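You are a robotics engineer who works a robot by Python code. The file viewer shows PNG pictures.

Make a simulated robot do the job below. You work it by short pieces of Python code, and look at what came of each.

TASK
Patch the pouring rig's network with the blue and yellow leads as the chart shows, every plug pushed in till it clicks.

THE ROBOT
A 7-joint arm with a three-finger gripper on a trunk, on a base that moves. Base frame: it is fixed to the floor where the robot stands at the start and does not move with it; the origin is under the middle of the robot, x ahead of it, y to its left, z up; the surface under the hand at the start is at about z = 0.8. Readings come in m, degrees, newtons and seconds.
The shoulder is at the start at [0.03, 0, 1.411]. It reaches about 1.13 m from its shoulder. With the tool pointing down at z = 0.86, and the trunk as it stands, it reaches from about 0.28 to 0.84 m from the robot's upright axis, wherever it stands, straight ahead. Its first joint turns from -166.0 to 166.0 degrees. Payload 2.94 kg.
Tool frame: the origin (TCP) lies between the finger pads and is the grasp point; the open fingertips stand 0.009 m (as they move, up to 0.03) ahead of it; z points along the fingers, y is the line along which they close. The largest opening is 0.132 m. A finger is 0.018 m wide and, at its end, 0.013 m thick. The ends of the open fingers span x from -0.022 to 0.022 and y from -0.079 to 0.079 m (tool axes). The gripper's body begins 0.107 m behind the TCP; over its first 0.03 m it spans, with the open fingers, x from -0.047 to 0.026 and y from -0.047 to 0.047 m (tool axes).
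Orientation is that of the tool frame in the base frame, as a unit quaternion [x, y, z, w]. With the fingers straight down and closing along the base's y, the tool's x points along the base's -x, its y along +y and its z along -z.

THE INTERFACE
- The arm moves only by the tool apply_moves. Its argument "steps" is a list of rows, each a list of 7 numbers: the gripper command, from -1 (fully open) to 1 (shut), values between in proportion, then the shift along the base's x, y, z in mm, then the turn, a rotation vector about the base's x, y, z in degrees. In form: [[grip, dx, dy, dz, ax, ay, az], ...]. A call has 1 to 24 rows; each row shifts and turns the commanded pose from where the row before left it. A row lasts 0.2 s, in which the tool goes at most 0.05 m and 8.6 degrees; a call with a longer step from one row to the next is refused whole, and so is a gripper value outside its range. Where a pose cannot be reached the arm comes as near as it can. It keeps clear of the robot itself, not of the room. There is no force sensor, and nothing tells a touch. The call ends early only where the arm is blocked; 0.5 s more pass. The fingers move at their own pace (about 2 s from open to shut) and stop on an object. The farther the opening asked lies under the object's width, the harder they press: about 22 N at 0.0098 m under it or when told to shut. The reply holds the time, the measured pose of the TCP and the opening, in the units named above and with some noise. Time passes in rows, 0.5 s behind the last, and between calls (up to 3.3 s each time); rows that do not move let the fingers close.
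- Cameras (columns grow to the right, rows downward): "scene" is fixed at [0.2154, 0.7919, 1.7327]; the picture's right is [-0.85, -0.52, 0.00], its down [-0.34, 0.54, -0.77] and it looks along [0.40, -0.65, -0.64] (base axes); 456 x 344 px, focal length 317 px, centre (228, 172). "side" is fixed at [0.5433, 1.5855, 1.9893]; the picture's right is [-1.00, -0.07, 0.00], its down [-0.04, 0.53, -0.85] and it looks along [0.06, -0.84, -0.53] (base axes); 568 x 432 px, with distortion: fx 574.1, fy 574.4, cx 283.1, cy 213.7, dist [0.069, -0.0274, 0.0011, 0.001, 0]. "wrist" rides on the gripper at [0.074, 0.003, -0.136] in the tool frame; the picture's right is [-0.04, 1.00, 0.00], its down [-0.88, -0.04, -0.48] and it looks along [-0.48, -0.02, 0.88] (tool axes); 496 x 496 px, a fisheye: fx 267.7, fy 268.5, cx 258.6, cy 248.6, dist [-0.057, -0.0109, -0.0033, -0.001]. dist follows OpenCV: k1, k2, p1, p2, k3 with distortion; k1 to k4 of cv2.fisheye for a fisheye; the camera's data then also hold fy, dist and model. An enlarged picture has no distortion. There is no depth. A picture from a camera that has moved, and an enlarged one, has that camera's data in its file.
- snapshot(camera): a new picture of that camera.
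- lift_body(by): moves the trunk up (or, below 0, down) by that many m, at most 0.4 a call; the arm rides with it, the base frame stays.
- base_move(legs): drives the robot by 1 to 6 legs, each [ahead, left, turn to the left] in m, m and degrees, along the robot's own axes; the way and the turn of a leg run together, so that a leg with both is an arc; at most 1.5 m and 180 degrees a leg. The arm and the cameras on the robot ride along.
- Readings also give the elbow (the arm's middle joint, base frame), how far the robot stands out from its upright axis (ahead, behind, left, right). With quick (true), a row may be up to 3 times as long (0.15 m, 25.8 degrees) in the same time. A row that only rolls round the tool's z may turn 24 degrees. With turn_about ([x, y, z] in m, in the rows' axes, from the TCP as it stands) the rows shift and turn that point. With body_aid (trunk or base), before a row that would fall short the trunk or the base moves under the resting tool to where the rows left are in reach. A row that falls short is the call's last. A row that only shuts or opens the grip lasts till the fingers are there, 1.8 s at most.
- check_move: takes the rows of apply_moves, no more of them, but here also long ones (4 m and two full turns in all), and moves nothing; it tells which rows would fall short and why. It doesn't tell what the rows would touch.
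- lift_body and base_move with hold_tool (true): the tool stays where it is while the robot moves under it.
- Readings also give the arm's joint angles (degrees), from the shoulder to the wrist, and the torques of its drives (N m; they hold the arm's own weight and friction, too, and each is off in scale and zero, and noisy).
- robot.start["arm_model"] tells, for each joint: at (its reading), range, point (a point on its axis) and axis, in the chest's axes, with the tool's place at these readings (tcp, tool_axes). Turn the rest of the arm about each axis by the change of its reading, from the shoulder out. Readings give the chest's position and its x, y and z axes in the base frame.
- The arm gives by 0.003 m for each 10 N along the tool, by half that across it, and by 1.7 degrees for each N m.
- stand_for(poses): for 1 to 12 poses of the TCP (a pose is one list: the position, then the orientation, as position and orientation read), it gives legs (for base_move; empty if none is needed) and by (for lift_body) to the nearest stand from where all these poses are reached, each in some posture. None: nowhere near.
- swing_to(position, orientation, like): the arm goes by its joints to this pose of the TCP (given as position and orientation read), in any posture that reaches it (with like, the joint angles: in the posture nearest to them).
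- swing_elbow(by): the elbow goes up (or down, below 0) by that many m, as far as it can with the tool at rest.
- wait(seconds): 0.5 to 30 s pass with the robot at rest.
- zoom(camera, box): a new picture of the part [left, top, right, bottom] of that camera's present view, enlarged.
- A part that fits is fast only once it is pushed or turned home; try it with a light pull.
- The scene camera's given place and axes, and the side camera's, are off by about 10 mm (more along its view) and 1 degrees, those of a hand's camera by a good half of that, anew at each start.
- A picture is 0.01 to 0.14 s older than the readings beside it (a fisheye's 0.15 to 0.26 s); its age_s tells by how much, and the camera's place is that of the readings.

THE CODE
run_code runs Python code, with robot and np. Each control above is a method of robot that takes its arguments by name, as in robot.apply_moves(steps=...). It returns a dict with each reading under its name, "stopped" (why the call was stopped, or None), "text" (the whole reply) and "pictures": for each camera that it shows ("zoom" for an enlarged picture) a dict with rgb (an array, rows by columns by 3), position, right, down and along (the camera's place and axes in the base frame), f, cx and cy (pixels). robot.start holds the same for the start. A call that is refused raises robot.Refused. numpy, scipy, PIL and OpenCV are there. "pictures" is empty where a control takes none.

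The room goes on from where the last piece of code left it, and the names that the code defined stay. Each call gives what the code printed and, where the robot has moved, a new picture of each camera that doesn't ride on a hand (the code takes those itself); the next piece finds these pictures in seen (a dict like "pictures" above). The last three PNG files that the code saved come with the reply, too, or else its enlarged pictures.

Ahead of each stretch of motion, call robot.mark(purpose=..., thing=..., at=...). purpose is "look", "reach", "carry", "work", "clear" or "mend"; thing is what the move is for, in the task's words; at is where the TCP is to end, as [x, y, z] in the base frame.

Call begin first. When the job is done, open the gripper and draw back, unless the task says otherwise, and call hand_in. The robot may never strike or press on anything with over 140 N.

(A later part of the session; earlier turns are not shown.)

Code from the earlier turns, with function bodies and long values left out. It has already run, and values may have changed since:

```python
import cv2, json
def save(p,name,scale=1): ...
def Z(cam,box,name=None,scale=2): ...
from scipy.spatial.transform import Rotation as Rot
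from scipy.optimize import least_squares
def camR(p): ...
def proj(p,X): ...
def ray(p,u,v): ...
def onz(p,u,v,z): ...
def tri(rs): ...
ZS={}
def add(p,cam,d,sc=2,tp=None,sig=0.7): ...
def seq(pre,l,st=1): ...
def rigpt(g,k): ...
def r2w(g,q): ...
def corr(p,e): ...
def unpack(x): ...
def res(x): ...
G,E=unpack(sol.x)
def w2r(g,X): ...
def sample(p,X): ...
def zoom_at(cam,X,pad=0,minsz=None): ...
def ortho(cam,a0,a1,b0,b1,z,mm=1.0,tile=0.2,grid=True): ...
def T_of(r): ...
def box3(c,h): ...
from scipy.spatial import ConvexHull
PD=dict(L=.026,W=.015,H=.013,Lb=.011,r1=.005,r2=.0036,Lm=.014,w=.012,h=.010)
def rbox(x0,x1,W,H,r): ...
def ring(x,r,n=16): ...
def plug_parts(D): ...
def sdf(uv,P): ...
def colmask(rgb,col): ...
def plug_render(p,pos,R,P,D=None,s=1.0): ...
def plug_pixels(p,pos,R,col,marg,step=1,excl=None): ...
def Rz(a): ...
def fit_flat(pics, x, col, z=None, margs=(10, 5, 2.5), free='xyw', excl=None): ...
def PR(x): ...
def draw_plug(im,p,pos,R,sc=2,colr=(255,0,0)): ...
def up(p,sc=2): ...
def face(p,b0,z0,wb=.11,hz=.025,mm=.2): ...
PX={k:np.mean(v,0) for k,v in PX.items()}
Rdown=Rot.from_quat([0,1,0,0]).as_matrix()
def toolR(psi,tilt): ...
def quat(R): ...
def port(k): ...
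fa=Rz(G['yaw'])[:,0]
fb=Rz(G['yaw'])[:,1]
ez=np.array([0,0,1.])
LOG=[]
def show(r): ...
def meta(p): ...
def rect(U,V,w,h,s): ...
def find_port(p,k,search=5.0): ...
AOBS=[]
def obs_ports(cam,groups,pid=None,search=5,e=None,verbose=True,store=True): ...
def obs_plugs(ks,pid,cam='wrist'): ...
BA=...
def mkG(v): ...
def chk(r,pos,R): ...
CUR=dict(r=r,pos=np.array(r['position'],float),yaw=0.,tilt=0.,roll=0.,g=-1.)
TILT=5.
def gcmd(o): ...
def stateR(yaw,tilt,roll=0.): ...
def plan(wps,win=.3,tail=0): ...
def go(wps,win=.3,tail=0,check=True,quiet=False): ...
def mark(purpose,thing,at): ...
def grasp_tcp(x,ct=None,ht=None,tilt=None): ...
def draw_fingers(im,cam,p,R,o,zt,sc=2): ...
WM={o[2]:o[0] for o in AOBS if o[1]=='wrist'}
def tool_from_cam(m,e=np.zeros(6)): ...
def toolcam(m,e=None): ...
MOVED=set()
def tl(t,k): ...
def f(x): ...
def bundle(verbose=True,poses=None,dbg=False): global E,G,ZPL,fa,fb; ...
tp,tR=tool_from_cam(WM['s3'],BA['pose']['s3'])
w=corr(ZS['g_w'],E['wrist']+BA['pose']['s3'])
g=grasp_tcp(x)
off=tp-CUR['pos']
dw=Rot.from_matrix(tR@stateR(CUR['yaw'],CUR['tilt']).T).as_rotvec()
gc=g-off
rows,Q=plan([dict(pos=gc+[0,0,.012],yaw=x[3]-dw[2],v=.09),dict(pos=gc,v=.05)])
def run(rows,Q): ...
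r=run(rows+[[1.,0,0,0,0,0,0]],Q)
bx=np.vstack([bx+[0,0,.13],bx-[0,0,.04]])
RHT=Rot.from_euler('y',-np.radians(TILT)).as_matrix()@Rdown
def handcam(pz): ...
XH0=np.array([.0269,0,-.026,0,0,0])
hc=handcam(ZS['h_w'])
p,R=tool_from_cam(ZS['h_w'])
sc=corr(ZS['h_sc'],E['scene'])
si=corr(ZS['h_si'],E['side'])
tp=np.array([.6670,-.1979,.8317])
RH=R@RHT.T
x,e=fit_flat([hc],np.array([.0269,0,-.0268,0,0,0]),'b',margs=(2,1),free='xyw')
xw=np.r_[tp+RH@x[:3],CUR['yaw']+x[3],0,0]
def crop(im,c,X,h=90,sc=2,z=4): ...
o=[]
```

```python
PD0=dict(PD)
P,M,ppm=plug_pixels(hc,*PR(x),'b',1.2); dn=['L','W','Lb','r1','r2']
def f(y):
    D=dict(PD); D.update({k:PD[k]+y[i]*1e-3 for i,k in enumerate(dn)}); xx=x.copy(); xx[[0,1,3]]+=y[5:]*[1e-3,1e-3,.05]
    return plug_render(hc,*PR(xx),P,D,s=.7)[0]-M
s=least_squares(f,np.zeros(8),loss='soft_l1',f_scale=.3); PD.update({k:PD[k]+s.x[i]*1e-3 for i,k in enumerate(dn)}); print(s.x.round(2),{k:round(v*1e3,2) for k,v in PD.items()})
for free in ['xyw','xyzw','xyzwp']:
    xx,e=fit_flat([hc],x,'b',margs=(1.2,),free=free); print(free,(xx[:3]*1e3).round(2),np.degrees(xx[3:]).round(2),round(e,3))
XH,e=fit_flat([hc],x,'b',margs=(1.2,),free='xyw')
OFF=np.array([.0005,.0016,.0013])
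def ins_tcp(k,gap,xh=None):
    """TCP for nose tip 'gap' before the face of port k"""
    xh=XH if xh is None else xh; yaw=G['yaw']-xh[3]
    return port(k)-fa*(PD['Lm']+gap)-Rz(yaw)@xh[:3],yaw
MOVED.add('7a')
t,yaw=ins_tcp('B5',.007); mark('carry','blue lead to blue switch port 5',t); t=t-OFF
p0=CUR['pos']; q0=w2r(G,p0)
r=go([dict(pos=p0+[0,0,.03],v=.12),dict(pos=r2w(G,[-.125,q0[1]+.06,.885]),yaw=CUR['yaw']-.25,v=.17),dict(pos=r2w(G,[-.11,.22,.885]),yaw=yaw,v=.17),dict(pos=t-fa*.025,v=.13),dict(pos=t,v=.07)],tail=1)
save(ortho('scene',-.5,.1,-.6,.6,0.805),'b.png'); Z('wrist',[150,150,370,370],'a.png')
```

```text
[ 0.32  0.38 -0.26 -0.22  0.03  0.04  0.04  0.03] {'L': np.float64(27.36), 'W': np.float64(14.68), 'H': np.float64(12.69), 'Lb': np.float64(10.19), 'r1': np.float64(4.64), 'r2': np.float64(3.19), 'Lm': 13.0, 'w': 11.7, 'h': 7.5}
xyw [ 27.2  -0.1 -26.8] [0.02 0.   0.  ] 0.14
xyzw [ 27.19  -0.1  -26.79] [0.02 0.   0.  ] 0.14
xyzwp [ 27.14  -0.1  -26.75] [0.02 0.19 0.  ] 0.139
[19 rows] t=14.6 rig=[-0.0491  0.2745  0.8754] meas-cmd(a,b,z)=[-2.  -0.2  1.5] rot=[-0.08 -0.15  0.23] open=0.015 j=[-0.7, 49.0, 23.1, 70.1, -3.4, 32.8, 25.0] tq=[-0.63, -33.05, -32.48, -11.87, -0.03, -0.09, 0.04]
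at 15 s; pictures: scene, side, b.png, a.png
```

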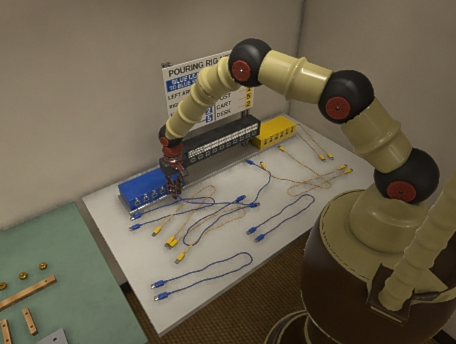

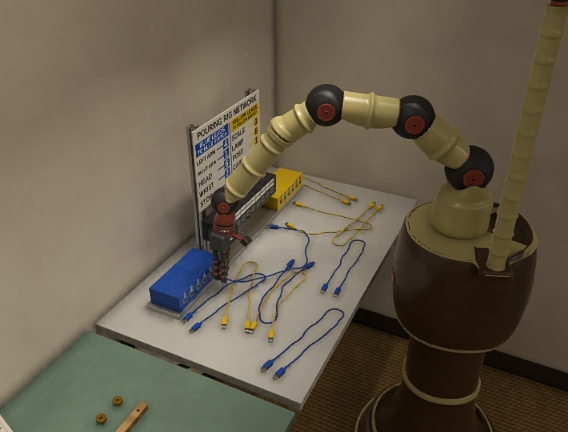

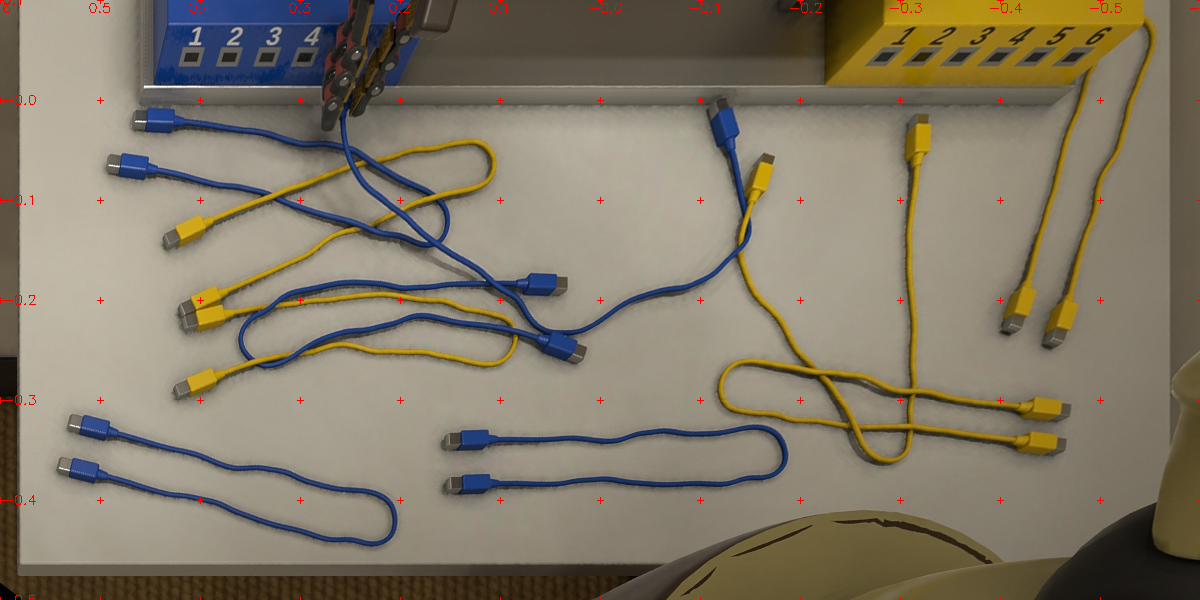

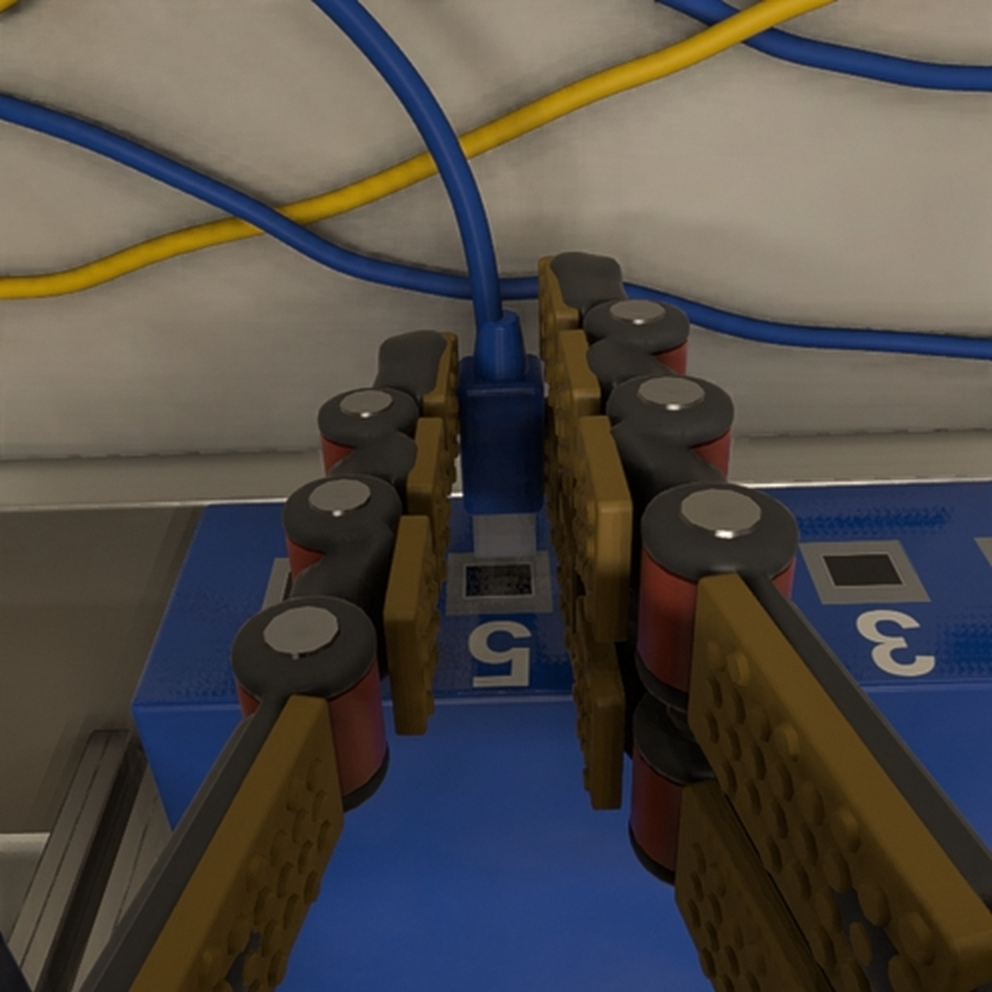

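```python
def find_port(p,k,search=5.0,narrow=False,hide=None):
    q=rigpt(G,k); mm=.25; n=int((13.5+search)/mm); g=np.arange(-n,n+1)*mm
    U,V=np.meshgrid(g,g); X=r2w(G,np.stack([q[0]+0*U,q[1]+U/1e3,q[2]+V/1e3],-1))
    c=(X[n,n]-p['position'])@camR(p)
    if c[2]<=0.03: return None
    im,m=sample(p,X)
    if not m[n-50:n+51,n-46:n+47].all(): return None
    if hide is not None: m=m&~hide(proj(p,X.reshape(-1,3))).reshape(m.shape)
    im=im.astype(np.float32); gray=im.mean(2); cc=1.; d0=np.zeros(2)
    if search>0:
        tu,tv=np.meshgrid(np.arange(-40,41)*mm,np.arange(-34,35)*mm); T=(1-rect(tu,tv,13,9,.3)).astype(np.float32)
        sc=cv2.matchTemplate(gray,T,cv2.TM_CCOEFF_NORMED); cy,cx=(np.array(sc.shape)-1)//2; w=int(search/mm)
        sub=sc[cy-w:cy+w+1,cx-w:cx+w+1]; iy,ix=np.unravel_index(sub.argmax(),sub.shape); d0=np.array([ix-w,iy-w])*mm; cc=sub.max()
    sel=(np.abs(U-d0[0])<(8.7 if narrow else 13))&(V-d0[1]>-11.5)&(V-d0[1]<10.3)&m; u,v,I=U[sel],V[sel],im[sel]
    def f(d,s=.25):
        o=rect(u-d[0],v-d[1],21,18.5,s); i=rect(u-d[0],v-d[1],13,9,s); A=np.c_[1-o,o-i,i]
        C=np.linalg.lstsq(A,I,rcond=None)[0]; f.C=C; return (A@C-I).ravel()
    d0=d0+1e-3
    if search==0: d0=least_squares(lambda d:f(d,.7),d0,max_nfev=15).x
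    s=least_squares(f,d0,max_nfev=15); con=(f.C[1]-f.C[2]).mean()
    return s.x,cc,np.sqrt(np.mean(s.fun**2))/max(con,1)
def resect(obs,e0=None):
    def f(e):
        r=[(proj(corr(m,E['wrist']+e),port(k))[0]-uv)/sg for m,_,_,k,uv,sg in obs]
        return np.r_[np.concatenate(r),e/np.array([.0015]*3+[.003]*3)]
    s=least_squares(f,np.zeros(6),x_scale=.001,loss='soft_l1',f_scale=2); return s.x,s.fun[:-6]
HBOX=[205,190,315,300]
def hand_excl(xh):
    def ex(p,P):
        pos,R=PR(xh); fr=np.array([[x,y,z] for x in(-.013,.006) for y in(-.02,.02) for z in(-.0063,.0063)])
        ns=np.array([[x,y,.0063] for x in(-.006,.003) for y in(-.0048,.0048)])
        return (sdf(proj(p,pos+fr@R.T),P)<0)&(sdf(proj(p,pos+ns@R.T),P)>0)
    return ex
NP=[4]
def measure(k,col,xh,free='xyw',img='a.png',search=5):
    K=k[0]; i=int(k[1:]); n=10 if K=='P' else 6
    near=[f'{K}{j}' for j in range(max(1,i-4),min(n,i+4)+1) if abs(j-i)>1 and f'{K}{j}' not in USED]
    pid=f's{NP[0]}'; NP[0]+=1
    obs=obs_ports('wrist',[[q] for q in near],pid=pid,search=search,store=False,verbose=False)
    pz=robot.zoom(camera='wrist',box=HBOX)['pictures']['zoom']; hc=handcam(pz)
    x,err=fit_flat([hc],xh,col,margs=(2,1.2),free=free,excl=hand_excl(xh))
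    e=resect(obs)[0] if obs else np.zeros(6)
    pt=zoom_at('wrist',np.vstack([port(k)+fb*i_*.02+ez*j*.018 for i_ in(-1,1) for j in(-1,1)]),pad=2,minsz=80); hct=handcam(pt)
    hide=lambda uv:sdf(proj(hct,x[:3]+plug_parts(PD)[2]@PR(x)[1].T),uv)<4
    pc=corr(pt,E['wrist']+e); d,c,q=find_port(pc,k,0,True,hide)
    if q<.4: obs.append((meta(pt),'wrist',pid,k,proj(pc,port(k)+fb*d[0]/1e3+ez*d[1]/1e3)[0],.5 if q<.22 else 1.))
    e,rs=resect(obs); tp,tR=tool_from_cam(pz,e); RH=tR@RHT.T
    pos=tp+RH@x[:3]; R=RH@PR(x)[1]; nose=pos+R[:,0]*PD['Lm']; Rr=Rz(G['yaw']).T
    dn=Rr@(nose-port(k))*1e3; ang=np.degrees(Rot.from_matrix(Rr@R).as_euler('ZYX'))
    print(f'{k}: ports {[o[3] for o in obs]} res {np.abs(rs).max():.1f} own {d.round(2)} q{q:.2f} | in hand {(x[:3]*1e3).round(2)} {np.degrees(x[3:]).round(1)} e{err:.2f}\n  nose-port(a,b,z) {dn.round(2)} ypr {ang.round(2)} true-cmd {(Rr@(tp-CUR["pos"])*1e3).round(1)}')
    if img:
        pc=corr(pt,E['wrist']+e); im=draw_plug(up(pc),pc,pos,R)
        for w_,h_ in((.013,.009),(.021,.0185)):
            uv=proj(pc,np.array([port(k)+fb*a*w_/2+ez*b*h_/2 for a,b in((-1,-1),(1,-1),(1,1),(-1,1))])); cv2.polylines(im,[np.round((uv*2-.5)*16).astype(np.int32)],True,(0,255,0),1,cv2.LINE_AA,4)
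        save(im,img)
    return dict(x=x,pos=pos,R=R,dn=dn,ang=ang,tp=tp,obs=obs,pid=pid,e=e)
USED=set()
m=measure('B5','b',XH); m2=measure('B5','b',XH,free='xyzw',img=None)
def fixed_views(pos,R,name,half=.03):
    o=[]
    for cam in('scene','side'):
        c=corr(zoom_at(cam,box3(pos,half),minsz=70),E[cam]); im=up(c,5)
        if R is not None: im=draw_plug(im,c,pos,R,sc=5)
        o.append(crop(im,c,pos,h=280,sc=5,z=1))
    save(np.hstack(o),name)
fixed_views(m['pos'],m['R'],'b.png')
```

```text
B5: ports ['B1', 'B2', 'B3', 'B5'] res 0.9 own [-0.02 -0.21] q0.35 | in hand [ 27.35   0.45 -26.8 ] [1.2 0.  0. ] e0.25
  nose-port(a,b,z) [-7.39  2.86 -0.37] ypr [ 1.58 -0.05  0.03] true-cmd [-0.7  3.4  0.9]
B5: ports ['B1', 'B2', 'B3', 'B5'] res 0.9 own [-0.02 -0.21] q0.35 | in hand [ 28.3    0.43 -28.14] [1.1 0.  0. ] e0.24
  nose-port(a,b,z) [-6.44  2.85 -1.71] ypr [ 1.57 -0.05  0.03] true-cmd [-0.7  3.4  0.9]
at 15 s; pictures: a.png, b.png
```

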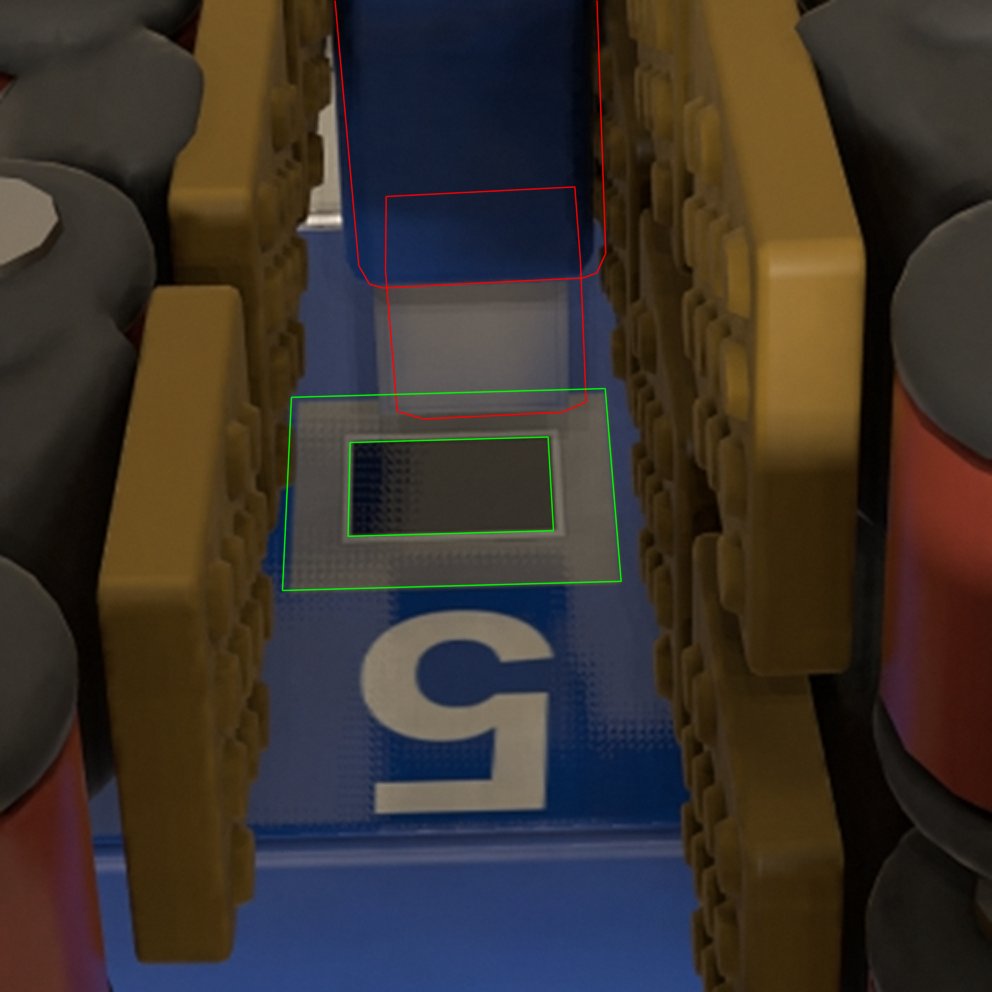

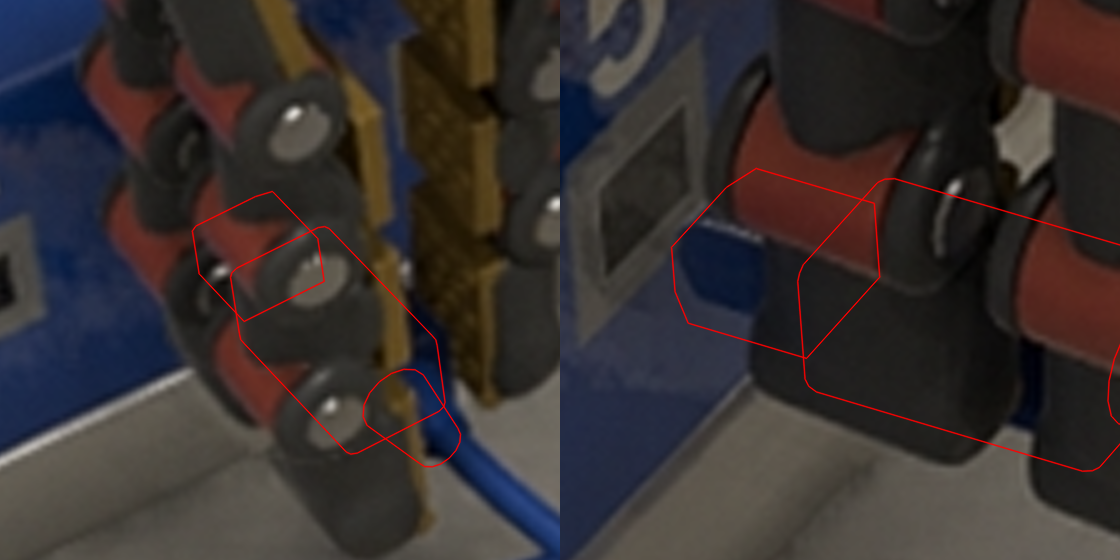

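```python
from scipy.ndimage import map_coordinates, gaussian_filter
def edge_samples(p,x,D=None,step=3.):
    pos,R=PR(x); parts=plug_parts(D or PD)[:4]; uvs=[proj(p,pos+q@R.T) for q in parts]; out=[]
    for j in range(3):
        hv=ConvexHull(uvs[j]).vertices; c=uvs[j][hv].mean(0)
        for a,b in zip(hv,np.roll(hv,-1)):
            d=uvs[j][b]-uvs[j][a]; L=np.linalg.norm(d)
            if L<1.5: continue
            n=np.array([d[1],-d[0]])/L
            if n@(uvs[j][a]-c)<0: n=-n
            k=max(1,int(L/step))
            for t in (np.arange(k)+.5)/k:
                u=uvs[j][a]+d*t; q=parts[j][a]*(1-t)+parts[j][b]*t
                if j==0 and (sdf(uvs[1],u[None])[0]<2): continue
                if j==1 and (sdf(uvs[3],u[None])[0]<3 or q[0]>-PD['L']-.0005): continue
                if j==2 and sdf(uvs[0],u[None])[0]<2: continue
                out.append((j,a,b,t,n[0],n[1]))
    return np.array(out)
def edge_pts(S,D=None):
    parts=plug_parts(D or PD); return np.array([parts[int(j)][int(a)]*(1-t)+parts[int(j)][int(b)]*t for j,a,b,t,_,_ in S])
def edge_meas(p,x,rng,D=None):
    S=edge_samples(p,x,D); Q=edge_pts(S,D); pos,R=PR(x); uv=proj(p,pos+Q@R.T); N=S[:,4:6]; T=np.c_[-N[:,1],N[:,0]]
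    if '_sm' not in p: p['_sm']=gaussian_filter(np.sqrt(p['rgb'].astype(float)+4),(.8,.8,0))
    s=np.arange(-rng-1,rng+1.01,.25); prof=0
    for o in(-1.5,0,1.5):
        P=uv[:,None]+N[:,None]*s[None,:,None]+T[:,None]*o-.5
        prof=prof+np.stack([map_coordinates(p['_sm'][...,c],[P[...,1],P[...,0]],order=1,mode='nearest') for c in range(3)],-1)/3
    g=np.linalg.norm(prof[:,8:]-prof[:,:-8],axis=2)/2; s=s[4:-4]
    pk=(g[:,1:-1]>=g[:,:-2])&(g[:,1:-1]>=g[:,2:]); sc=g[:,1:-1]*pk*np.exp(-.5*(s[1:-1]/(rng*.7))**2); i=sc.argmax(1)+1; ar=np.arange(len(i))
    y0,y1,y2=g[ar,i-1],g[ar,i],g[ar,i+1]; off=s[i]+.25*np.clip(.5*(y0-y2)/np.minimum(y0-2*y1+y2,-1e-9),-1,1)
    w=np.clip((y1-.08)/.4,0,1)*(sc.max(1)>0)
    return S,Q,N,uv+N*off[:,None],w
def fit_edge(p,x,free='xyw',rngs=(7,4,2.5),D=None,prior=None):
    x=np.array(x,float); idx=['xyzwpr'.index(c) for c in free]; sc=np.array([.001,.001,.001,.02,.02,.02])[idx]
    for rng in rngs:
        S,Q,N,U,w=edge_meas(p,x,rng,D)
        def f(y):
            xx=x.copy(); xx[idx]+=y*sc; pos,R=PR(xx); return w*((proj(p,pos+Q@R.T)-U)*N).sum(1)
        s=least_squares(f,np.zeros(len(idx)),loss='cauchy',f_scale=rng*.2); x[idx]+=s.x*sc
    return x,float(np.sum(w*(np.abs(s.fun)<.8))/len(w))
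h0=handcam(ZS['h_w']); x=XH.copy()
dn=['L','W','Lb','r1','r2','w','Lm']
for it in range(3):
    S,Q,N,U,w=edge_meas(h0,x,4)
    def f(y):
        D=dict(PD); D.update({k:PD[k]+y[i]*1e-3 for i,k in enumerate(dn)}); xx=x.copy(); xx[[0,1,3]]+=y[7:]*[1e-3,1e-3,.02]; pos,R=PR(xx)
        return np.r_[w*((proj(h0,pos+edge_pts(S,D)@R.T)-U)*N).sum(1),y[:7]*.5]
    s=least_squares(f,np.zeros(10),loss='cauchy',f_scale=.7); PD.update({k:PD[k]+s.x[i]*1e-3 for i,k in enumerate(dn)}); x[[0,1,3]]+=s.x[7:]*[1e-3,1e-3,.02]
print({k:round(float(v)*1e3,2) for k,v in PD.items()})
h1=handcam(robot.zoom(camera='wrist',box=HBOX)['pictures']['zoom']); ims=[]
for h in (h0,h1):
    for free in ['xyzw','xyzwp','xyw']:
        xx,q=fit_edge(h,x,free); print(free,(xx[:3]*1e3).round(2),np.degrees(xx[3:]).round(2),round(q,2))
    ims.append(draw_plug(np.clip(up(h,3)*1.6,0,255).astype(np.uint8),h,*PR(xx),sc=3)[250:1350,500:1050])
save(np.hstack(ims),'a.png'); XH=x
```

```text
{'L': 27.24, 'W': 15.09, 'H': 12.69, 'Lb': 10.67, 'r1': 4.66, 'r2': 3.08, 'Lm': 12.78, 'w': 11.73, 'h': 7.5}
xyzw [ 27.19  -0.21 -26.84] [-0.24  0.    0.  ] 0.9
xyzwp [ 27.17  -0.21 -26.82] [-0.24  0.06  0.  ] 0.9
xyw [ 27.16  -0.21 -26.8 ] [-0.24  0.    0.  ] 0.9
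xyzw [ 27.93  -0.3  -27.69] [-0.8  0.   0. ] 0.62
xyzwp [ 28.15  -0.32 -27.93] [-0.76 -0.87  0.  ] 0.65
xyw [ 27.24  -0.3  -26.8 ] [-0.73  0.    0.  ] 0.58
at 15 s; pictures: a.png
```

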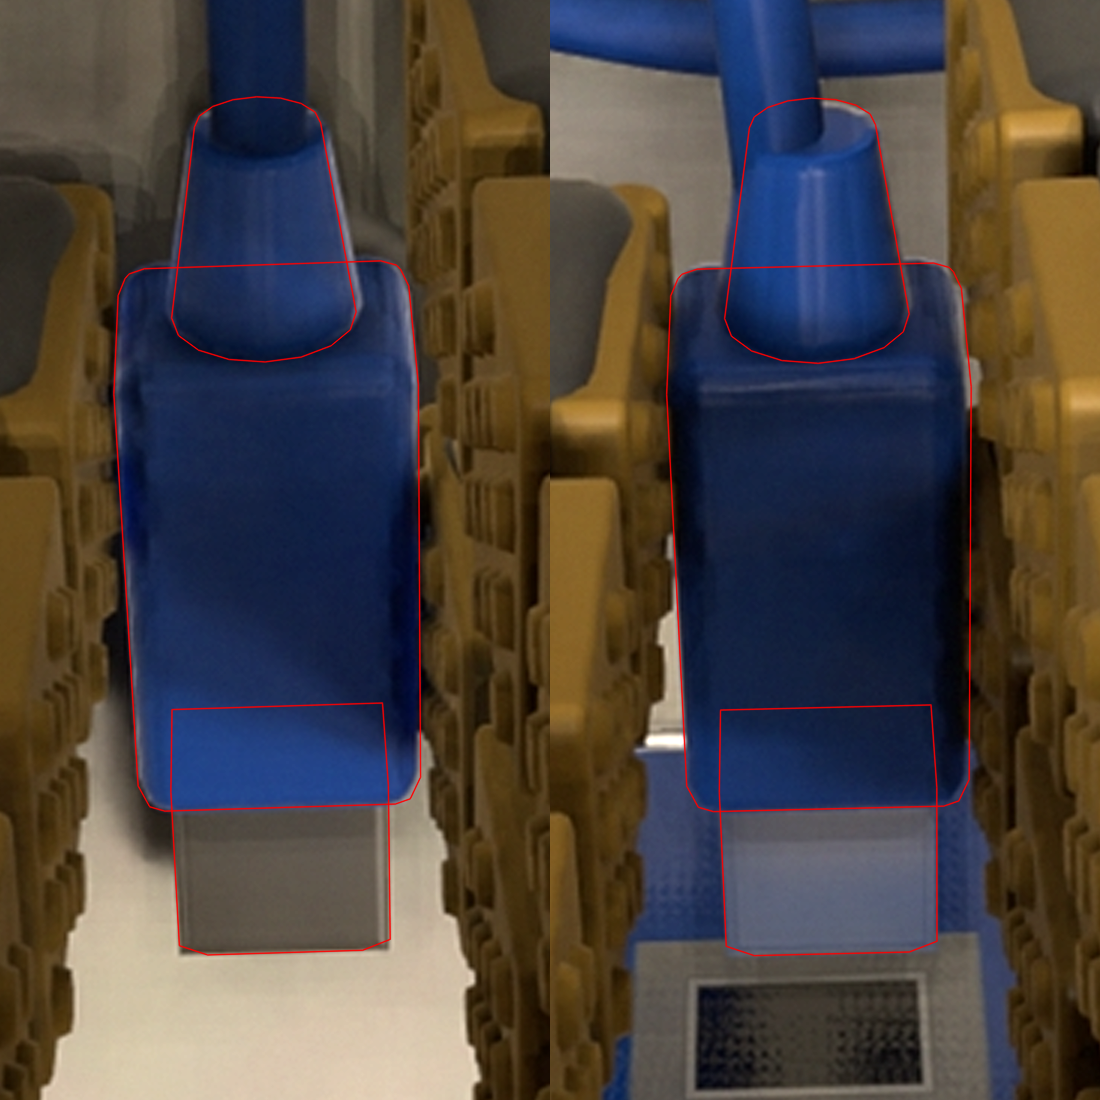

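```python
def measure(k,xh,free='xyw',img='a.png',search=5,own=True,fitplug=True):
    K=k[0]; i=int(k[1:]); n=10 if K=='P' else 6
    near=[f'{K}{j}' for j in range(max(1,i-5),min(n,i+5)+1) if abs(j-i)>1 and f'{K}{j}' not in USED]
    pid=f's{NP[0]}'; NP[0]+=1
    obs=obs_ports('wrist',[[q] for q in near],pid=pid,search=search,store=False,verbose=False)
    pz=robot.zoom(camera='wrist',box=HBOX)['pictures']['zoom']; hc=handcam(pz)
    x,err=fit_edge(hc,xh,free) if fitplug else (xh,0)
    e=resect(obs)[0] if obs else np.zeros(6)
    pt=zoom_at('wrist',np.vstack([port(k)+fb*i_*.02+ez*j*.018 for i_ in(-1,1) for j in(-1,1)]),pad=2,minsz=80); hct=handcam(pt)
    hide=lambda uv:np.minimum(*[sdf(proj(hct,x[:3]+plug_parts(PD)[j]@PR(x)[1].T),uv) for j in(0,2)])<4
    d=np.zeros(2);q=9
    if own:
        pc=corr(pt,E['wrist']+e); d,c,q=find_port(pc,k,0,True,hide)
        if q<.4: obs.append((meta(pt),'wrist',pid,k,proj(pc,port(k)+fb*d[0]/1e3+ez*d[1]/1e3)[0],.5 if q<.22 else 1.))
    e,rs=resect(obs); tp,tR=tool_from_cam(pz,e); RH=tR@RHT.T
    pos=tp+RH@x[:3]; R=RH@PR(x)[1]; nose=pos+R[:,0]*PD['Lm']; Rr=Rz(G['yaw']).T
    dn=Rr@(nose-port(k))*1e3; ang=np.degrees(Rot.from_matrix(Rr@R).as_euler('ZYX'))
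    print(f'{k}: ports {[o[3] for o in obs]} res {np.abs(rs).max():.1f} own {d.round(2)} q{q:.2f} | in hand {(x[:3]*1e3).round(2)} {np.degrees(x[3:]).round(1)} e{err:.2f}\n  nose-port(a,b,z) {dn.round(2)} ypr {ang.round(2)} true-cmd {(Rr@(tp-CUR["pos"])*1e3).round(1)} cam-cmd {(Rr@(tool_from_cam(pz)[0]-CUR["pos"])*1e3).round(1)}')
    if img:
        pc=corr(robot.zoom(camera='wrist',box=[210,210,310,310])['pictures']['zoom'],E['wrist']+e); im=draw_plug(np.clip(up(pc)*1.3,0,255).astype(np.uint8),pc,pos,R)
        for w_,h_ in((.013,.009),(.021,.0185)):
            uv=proj(pc,np.array([port(k)+fb*a*w_/2+ez*b*h_/2 for a,b in((-1,-1),(1,-1),(1,1),(-1,1))])); cv2.polylines(im,[np.round((uv*2-.5)*16).astype(np.int32)],True,(0,255,0),1,cv2.LINE_AA,4)
        save(im[:,200:800],img)
    return dict(x=x,pos=pos,R=R,dn=dn,ang=ang,tp=tp,obs=obs,pid=pid,e=e)
def aim(m,gap):
    """commanded TCP and yaw that put the nose on the port's axis, gap (mm) before the face"""
    dyaw=-np.radians(m['ang'][0]); lever=m['pos']+m['R'][:,0]*PD['Lm']-m['tp']
    d=Rz(G['yaw'])@(np.array([-gap,0,0])-m['dn'])*1e-3-(Rz(dyaw)@lever-lever)
    return CUR['pos']+d,CUR['yaw']+dyaw
m=measure('B5',XH,img=None); AOBS.extend(m['obs']); XH=m['x']
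t,yaw=aim(m,1.5); mark('work','blue lead into blue switch port 5',t)
r=go([dict(pos=t,yaw=yaw,v=.03)],win=.2,tail=1)
m=measure('B5',XH,own=False); fixed_views(m['pos'],m['R'],'b.png')
```

```text
B5: ports ['B1', 'B2', 'B3', 'B5'] res 1.0 own [-0.02 -0.2 ] q0.35 | in hand [ 27.24  -0.29 -26.8 ] [-0.7  0.   0. ] e0.57
  nose-port(a,b,z) [-7.71  1.69 -0.37] ypr [-0.32 -0.05  0.03] true-cmd [-0.7  3.4  0.9] cam-cmd [0.2 0.9 1.7]
[3 rows] t=15.3 rig=[-0.0421  0.2733  0.8759] meas-cmd(a,b,z)=[-1.2  0.5  1.6] rot=[ 0.01 -0.01 -0.09] open=0.015 j=[-0.4, 49.5, 22.7, 69.3, -3.3, 33.5, 24.6] tq=[-0.16, -32.89, -33.28, -11.88, -0.08, -0.11, 0.05]
B5: ports ['B1', 'B2', 'B3'] res 1.0 own [0. 0.] q9.00 | in hand [ 27.22  -0.29 -26.8 ] [-0.7  0.   0. ] e0.55
  nose-port(a,b,z) [-3.39 -0.88  0.52] ypr [-0.31 -0.04 -0.05] true-cmd [-2.5  2.8  1.4] cam-cmd [-1.6  1.4  2. ]
at 15 s; pictures: scene, side, a.png, b.png
```

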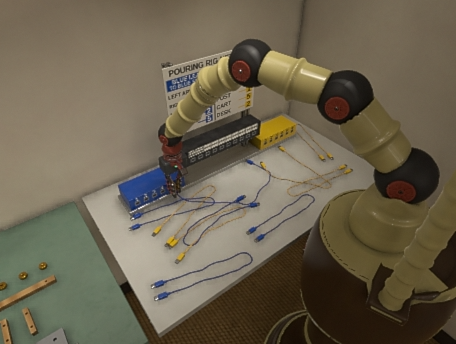

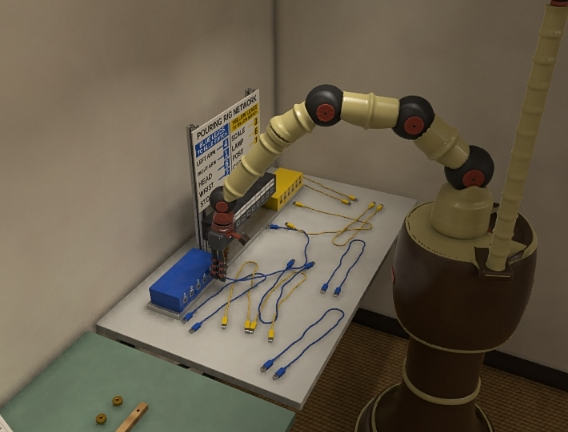

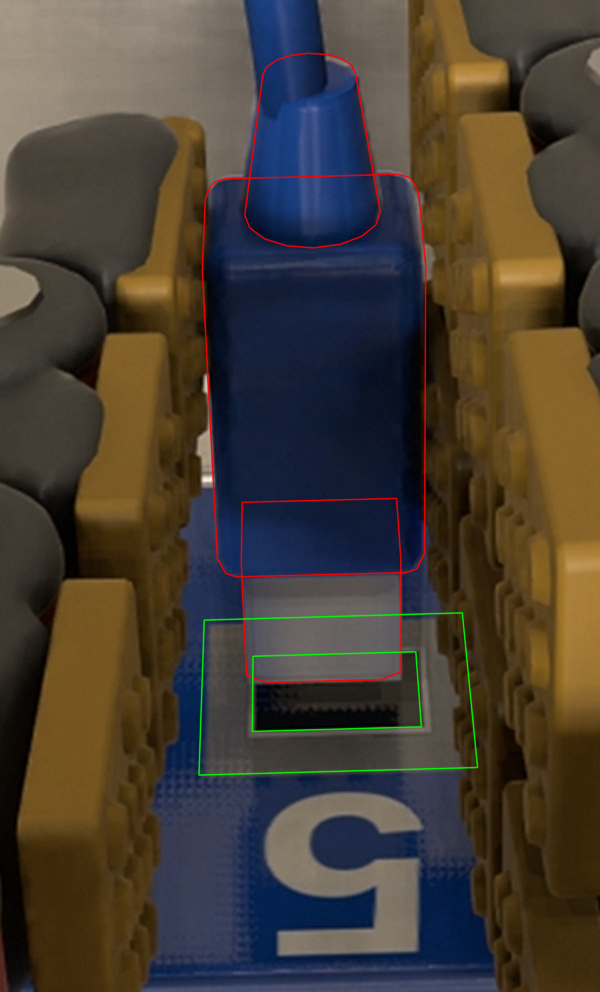

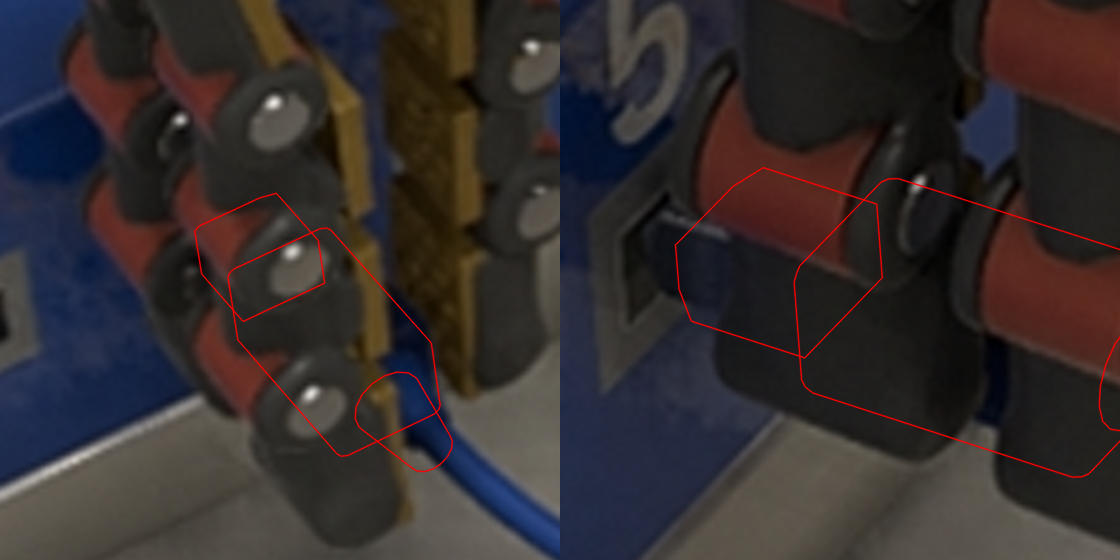

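```python
rr=robot.snapshot(camera='wrist'); print(rr['text']); print({k:v for k,v in rr.items() if k not in('pictures','text')}); print(meta(rr['pictures']['wrist']))
print(CUR['r']['text'])
m=measure('B5',XH,own=False); fixed_views(m['pos'],m['R'],'b.png')
```

```text
taken
{'stopped': None, 'taken': ''}
{'position': array([0.778 , 0.1659, 1.0052]), 'right': array([0.4032, 0.9151, 0.0042]), 'down': array([ 0.762 , -0.3383,  0.5522]), 'along': array([ 0.5067, -0.2194, -0.8337]), 'f': 267.7, 'cx': 258.6, 'cy': 248.6, 'fy': 268.5, 'dist': array([-0.057 , -0.0109, -0.0033, -0.001 ]), 'model': 'fisheye', 'age_s': 0.226}
clock: 15.3
position: [0.8569, 0.1311, 0.8759]
orientation: [0.185, 0.982, -0.008, 0.043]
opening: 0.015
joint angles: [-0.4, 49.5, 22.7, 69.3, -3.3, 33.5, 24.6]
joint torques: [-0.16, -32.89, -33.28, -11.88, -0.08, -0.11, 0.05]
elbow: [0.5388, 0.1374, 1.4449]
joints allow a turn about the tool's z of: [140.0, -190.0]
trunk travel left (down, up): [-0.335, 0.205]
robot x, y, heading: [0.1095, 0.1332, 0.1]
stands out: [0.785, 0.282, 0.276, 0.27]
chest position: [0.1214, 0.1337, 1.2718]
chest axes: [[1.0, 0.0027, -0.0066], [-0.0027, 1.0, -0.0008], [0.0066, 0.0008, 1.0]]
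B5: ports ['B1', 'B2', 'B3'] res 0.9 own [0. 0.] q9.00 | in hand [ 27.23  -0.29 -26.8 ] [-0.7  0.   0. ] e0.56
  nose-port(a,b,z) [-3.39 -0.88  0.53] ypr [-0.31 -0.04 -0.05] true-cmd [-2.5  2.8  1.4] cam-cmd [-1.6  1.4  2. ]
at 15 s; pictures: a.png, b.png
```

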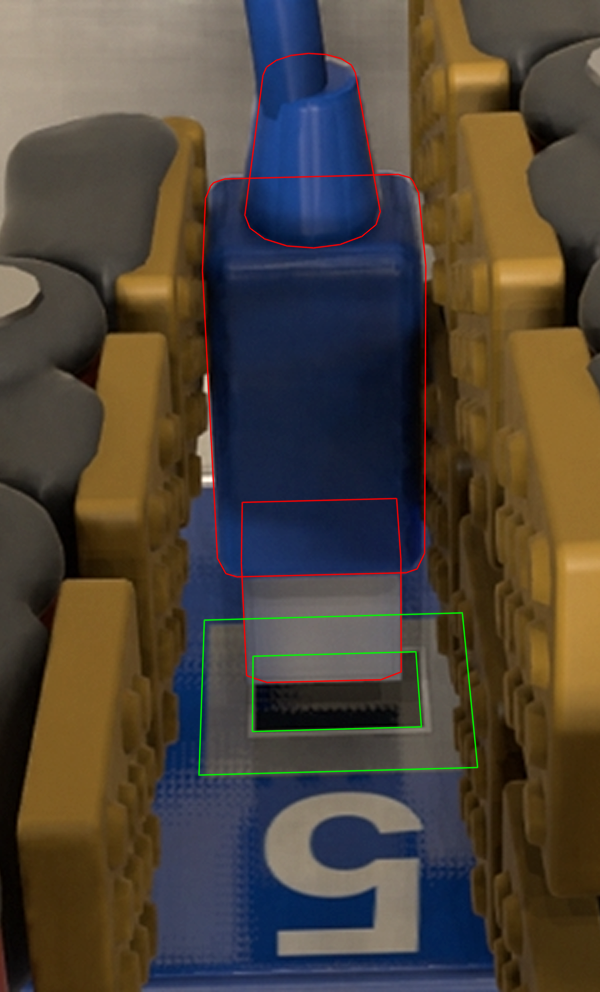

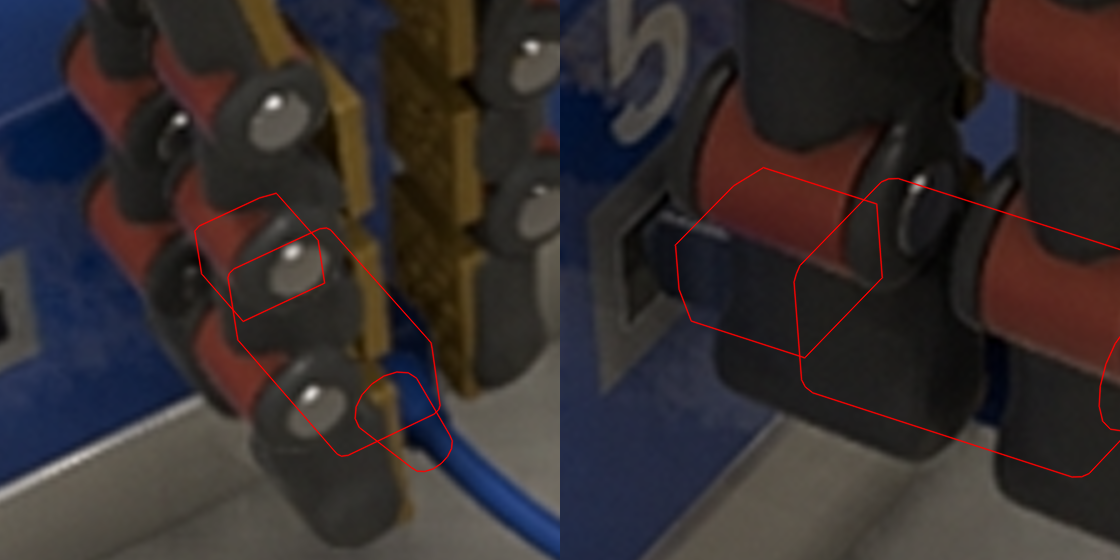

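```python
def settle(s=.5):
    r=robot.wait(seconds=s); CUR['r']=r; LOG.append(r); return r
AOBS[:]=[o for o in AOBS if o[2] in (None,'s0','s1','s2','s3')]
r=settle(); print(r['clock'],r['position'],r['joint torques'])
m=measure('B5',XH,own=False); fixed_views(m['pos'],m['R'],'b.png')
```

```text
15.8 [0.8565, 0.1314, 0.8758] [-0.5, -32.91, -33.44, -13.0, 0.02, 0.16, -0.02]
B5: ports ['B1', 'B2', 'B3'] res 1.0 own [0. 0.] q9.00 | in hand [ 27.23  -0.3  -26.8 ] [-0.7  0.   0. ] e0.54
  nose-port(a,b,z) [-1.39 -1.91  1.71] ypr [-0.38 -0.18 -0.07] true-cmd [-0.6  1.9  2.5] cam-cmd [-2.1  1.5  1.8]
at 16 s; pictures: scene, side, a.png, b.png
```

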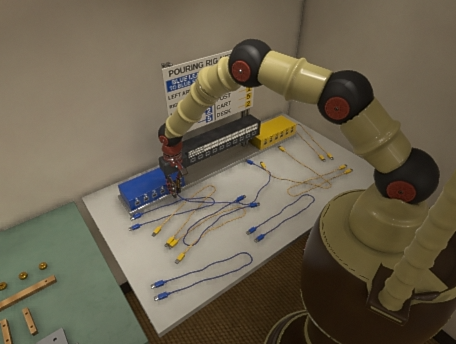

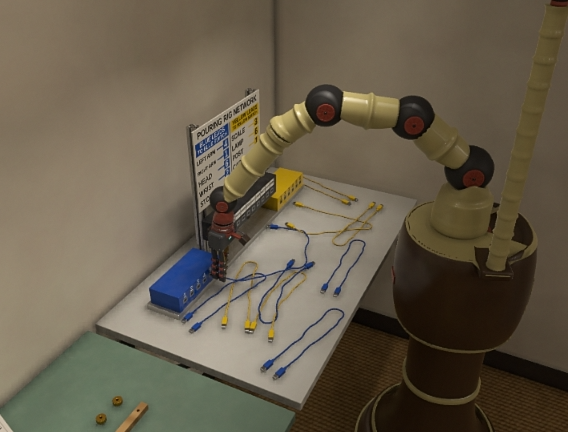

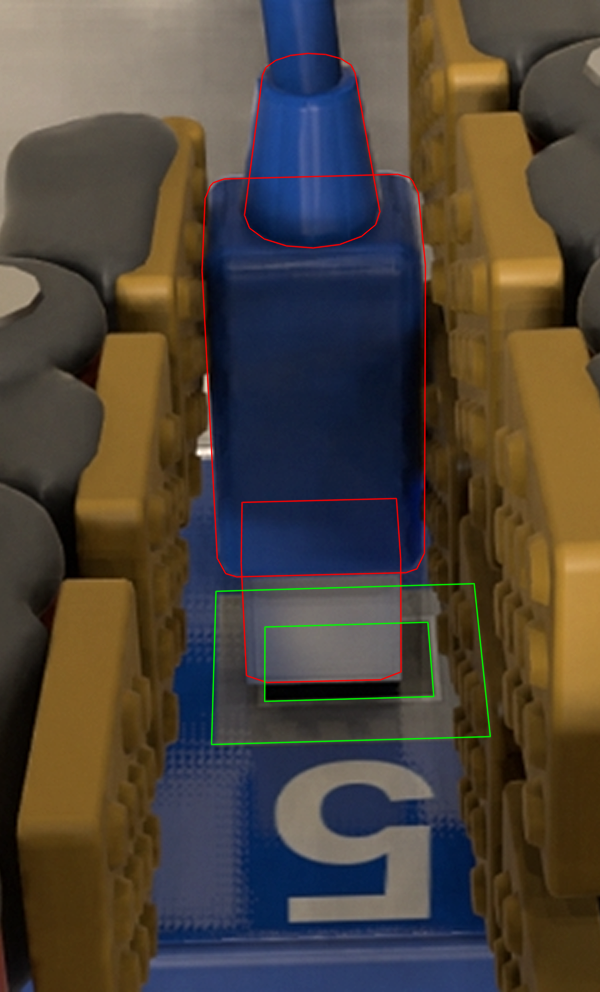

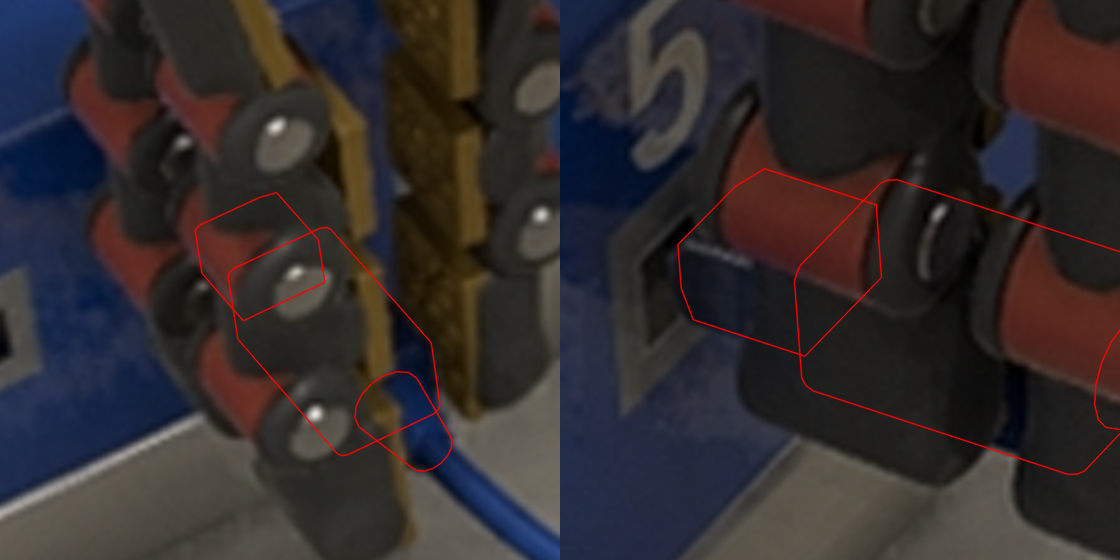

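```python
AOBS.extend(m['obs'])
t,yaw=aim(m,1.0); mark('work','blue lead into blue switch port 5',t)
r=go([dict(pos=t,yaw=yaw,v=.03)],win=.1); settle()
m=measure('B5',XH,own=False); fixed_views(m['pos'],m['R'],'b.png'); print(CUR['r']['clock'],CUR['r']['joint torques'])
```

```text
[1 rows] t=16.4 rig=[-0.0422  0.2768  0.8742] meas-cmd(a,b,z)=[-1.7  2.4  1.6] rot=[-0.01 -0.01  0.  ] open=0.015 j=[-0.6, 49.9, 22.6, 69.0, -3.5, 33.5, 24.3] tq=[-0.62, -33.6, -32.83, -12.34, 0.14, -0.02, -0.1]
B5: ports ['B1', 'B2', 'B3'] res 0.4 own [0. 0.] q9.00 | in hand [ 27.25  -0.3  -26.8 ] [-0.7  0.   0. ] e0.56
  nose-port(a,b,z) [-1.46  0.42 -0.66] ypr [ 0.06  0.06 -0.13] true-cmd [-1.   2.2  2. ] cam-cmd [-1.4  2.5  2.1]
16.9 [-0.8, -33.09, -33.79, -12.56, 0.02, 0.13, -0.07]
at 17 s; pictures: scene, side, a.png, b.png
```

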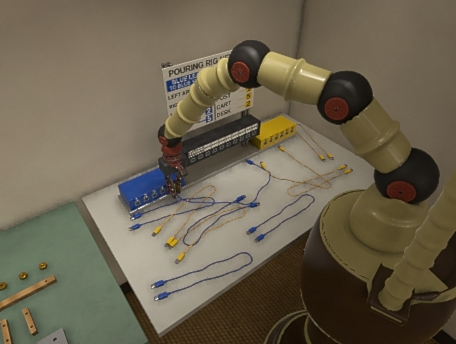

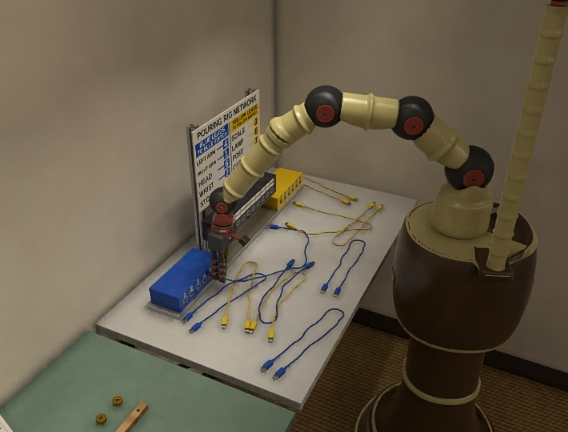

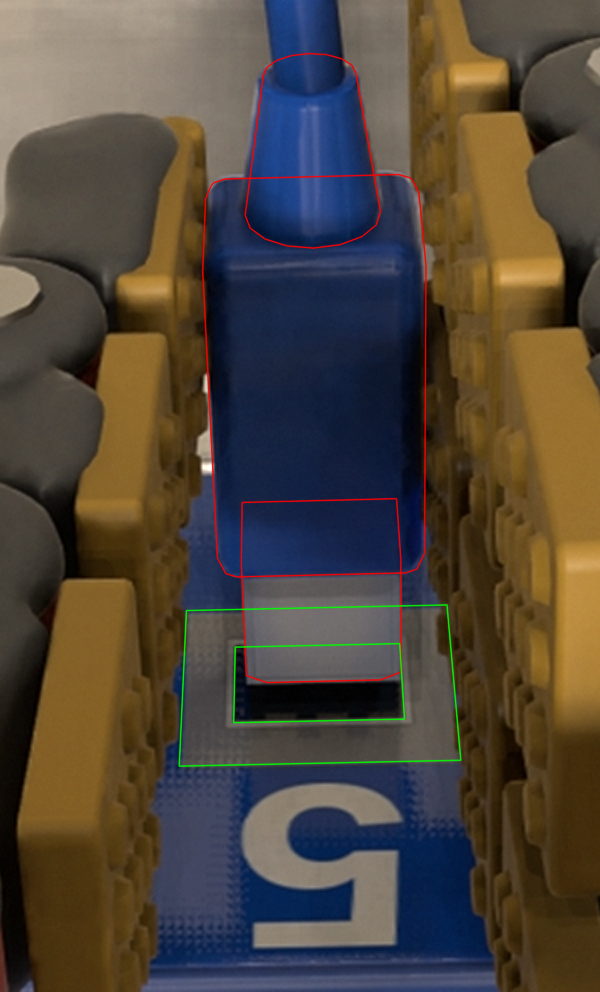

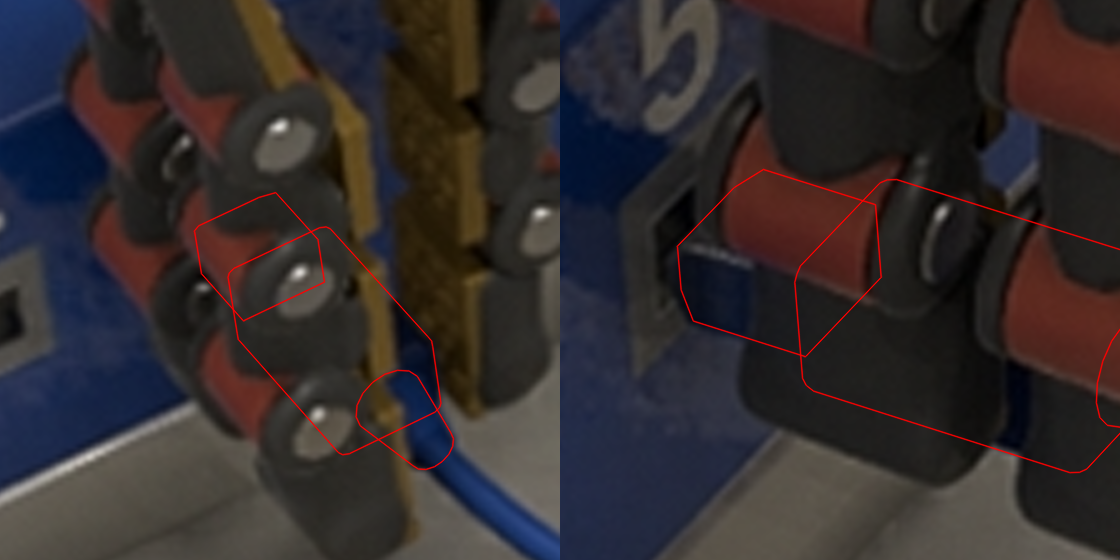

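```python
AOBS.extend(m['obs'])
t,yaw=aim(m,-5); t=t+fb*.0001-ez*.0002; mark('work','blue lead into blue switch port 5',t)
r=go([dict(pos=t-fa*.006,T=.1),dict(pos=t,v=.02)],win=.1); settle()
m=measure('B5',XH,own=False); fixed_views(m['pos'],m['R'],'b.png'); print(CUR['r']['clock'],CUR['r']['joint torques'])
```

```text
[3 rows] t=17.8 rig=[-0.0375  0.2761  0.8744] meas-cmd(a,b,z)=[-3.5  1.9  1.3] rot=[-0.19  0.3   0.11] open=0.015 j=[-0.4, 50.7, 22.1, 68.0, -3.2, 34.5, 23.9] tq=[1.09, -33.18, -35.83, -14.46, -0.26, -0.96, -0.03]
B5: ports ['B1', 'B2', 'B3'] res 0.8 own [0. 0.] q9.00 | in hand [ 27.31  -0.47 -26.8 ] [-1.  0.  0.] e0.48
  nose-port(a,b,z) [ 3.86  0.03 -0.43] ypr [-0.21  0.21 -0.18] true-cmd [-2.1  2.3  1.9] cam-cmd [-2.1  1.7  2. ]
18.3 [0.63, -33.61, -35.16, -14.54, -0.28, -1.01, -0.05]
at 18 s; pictures: scene, side, a.png, b.png
```

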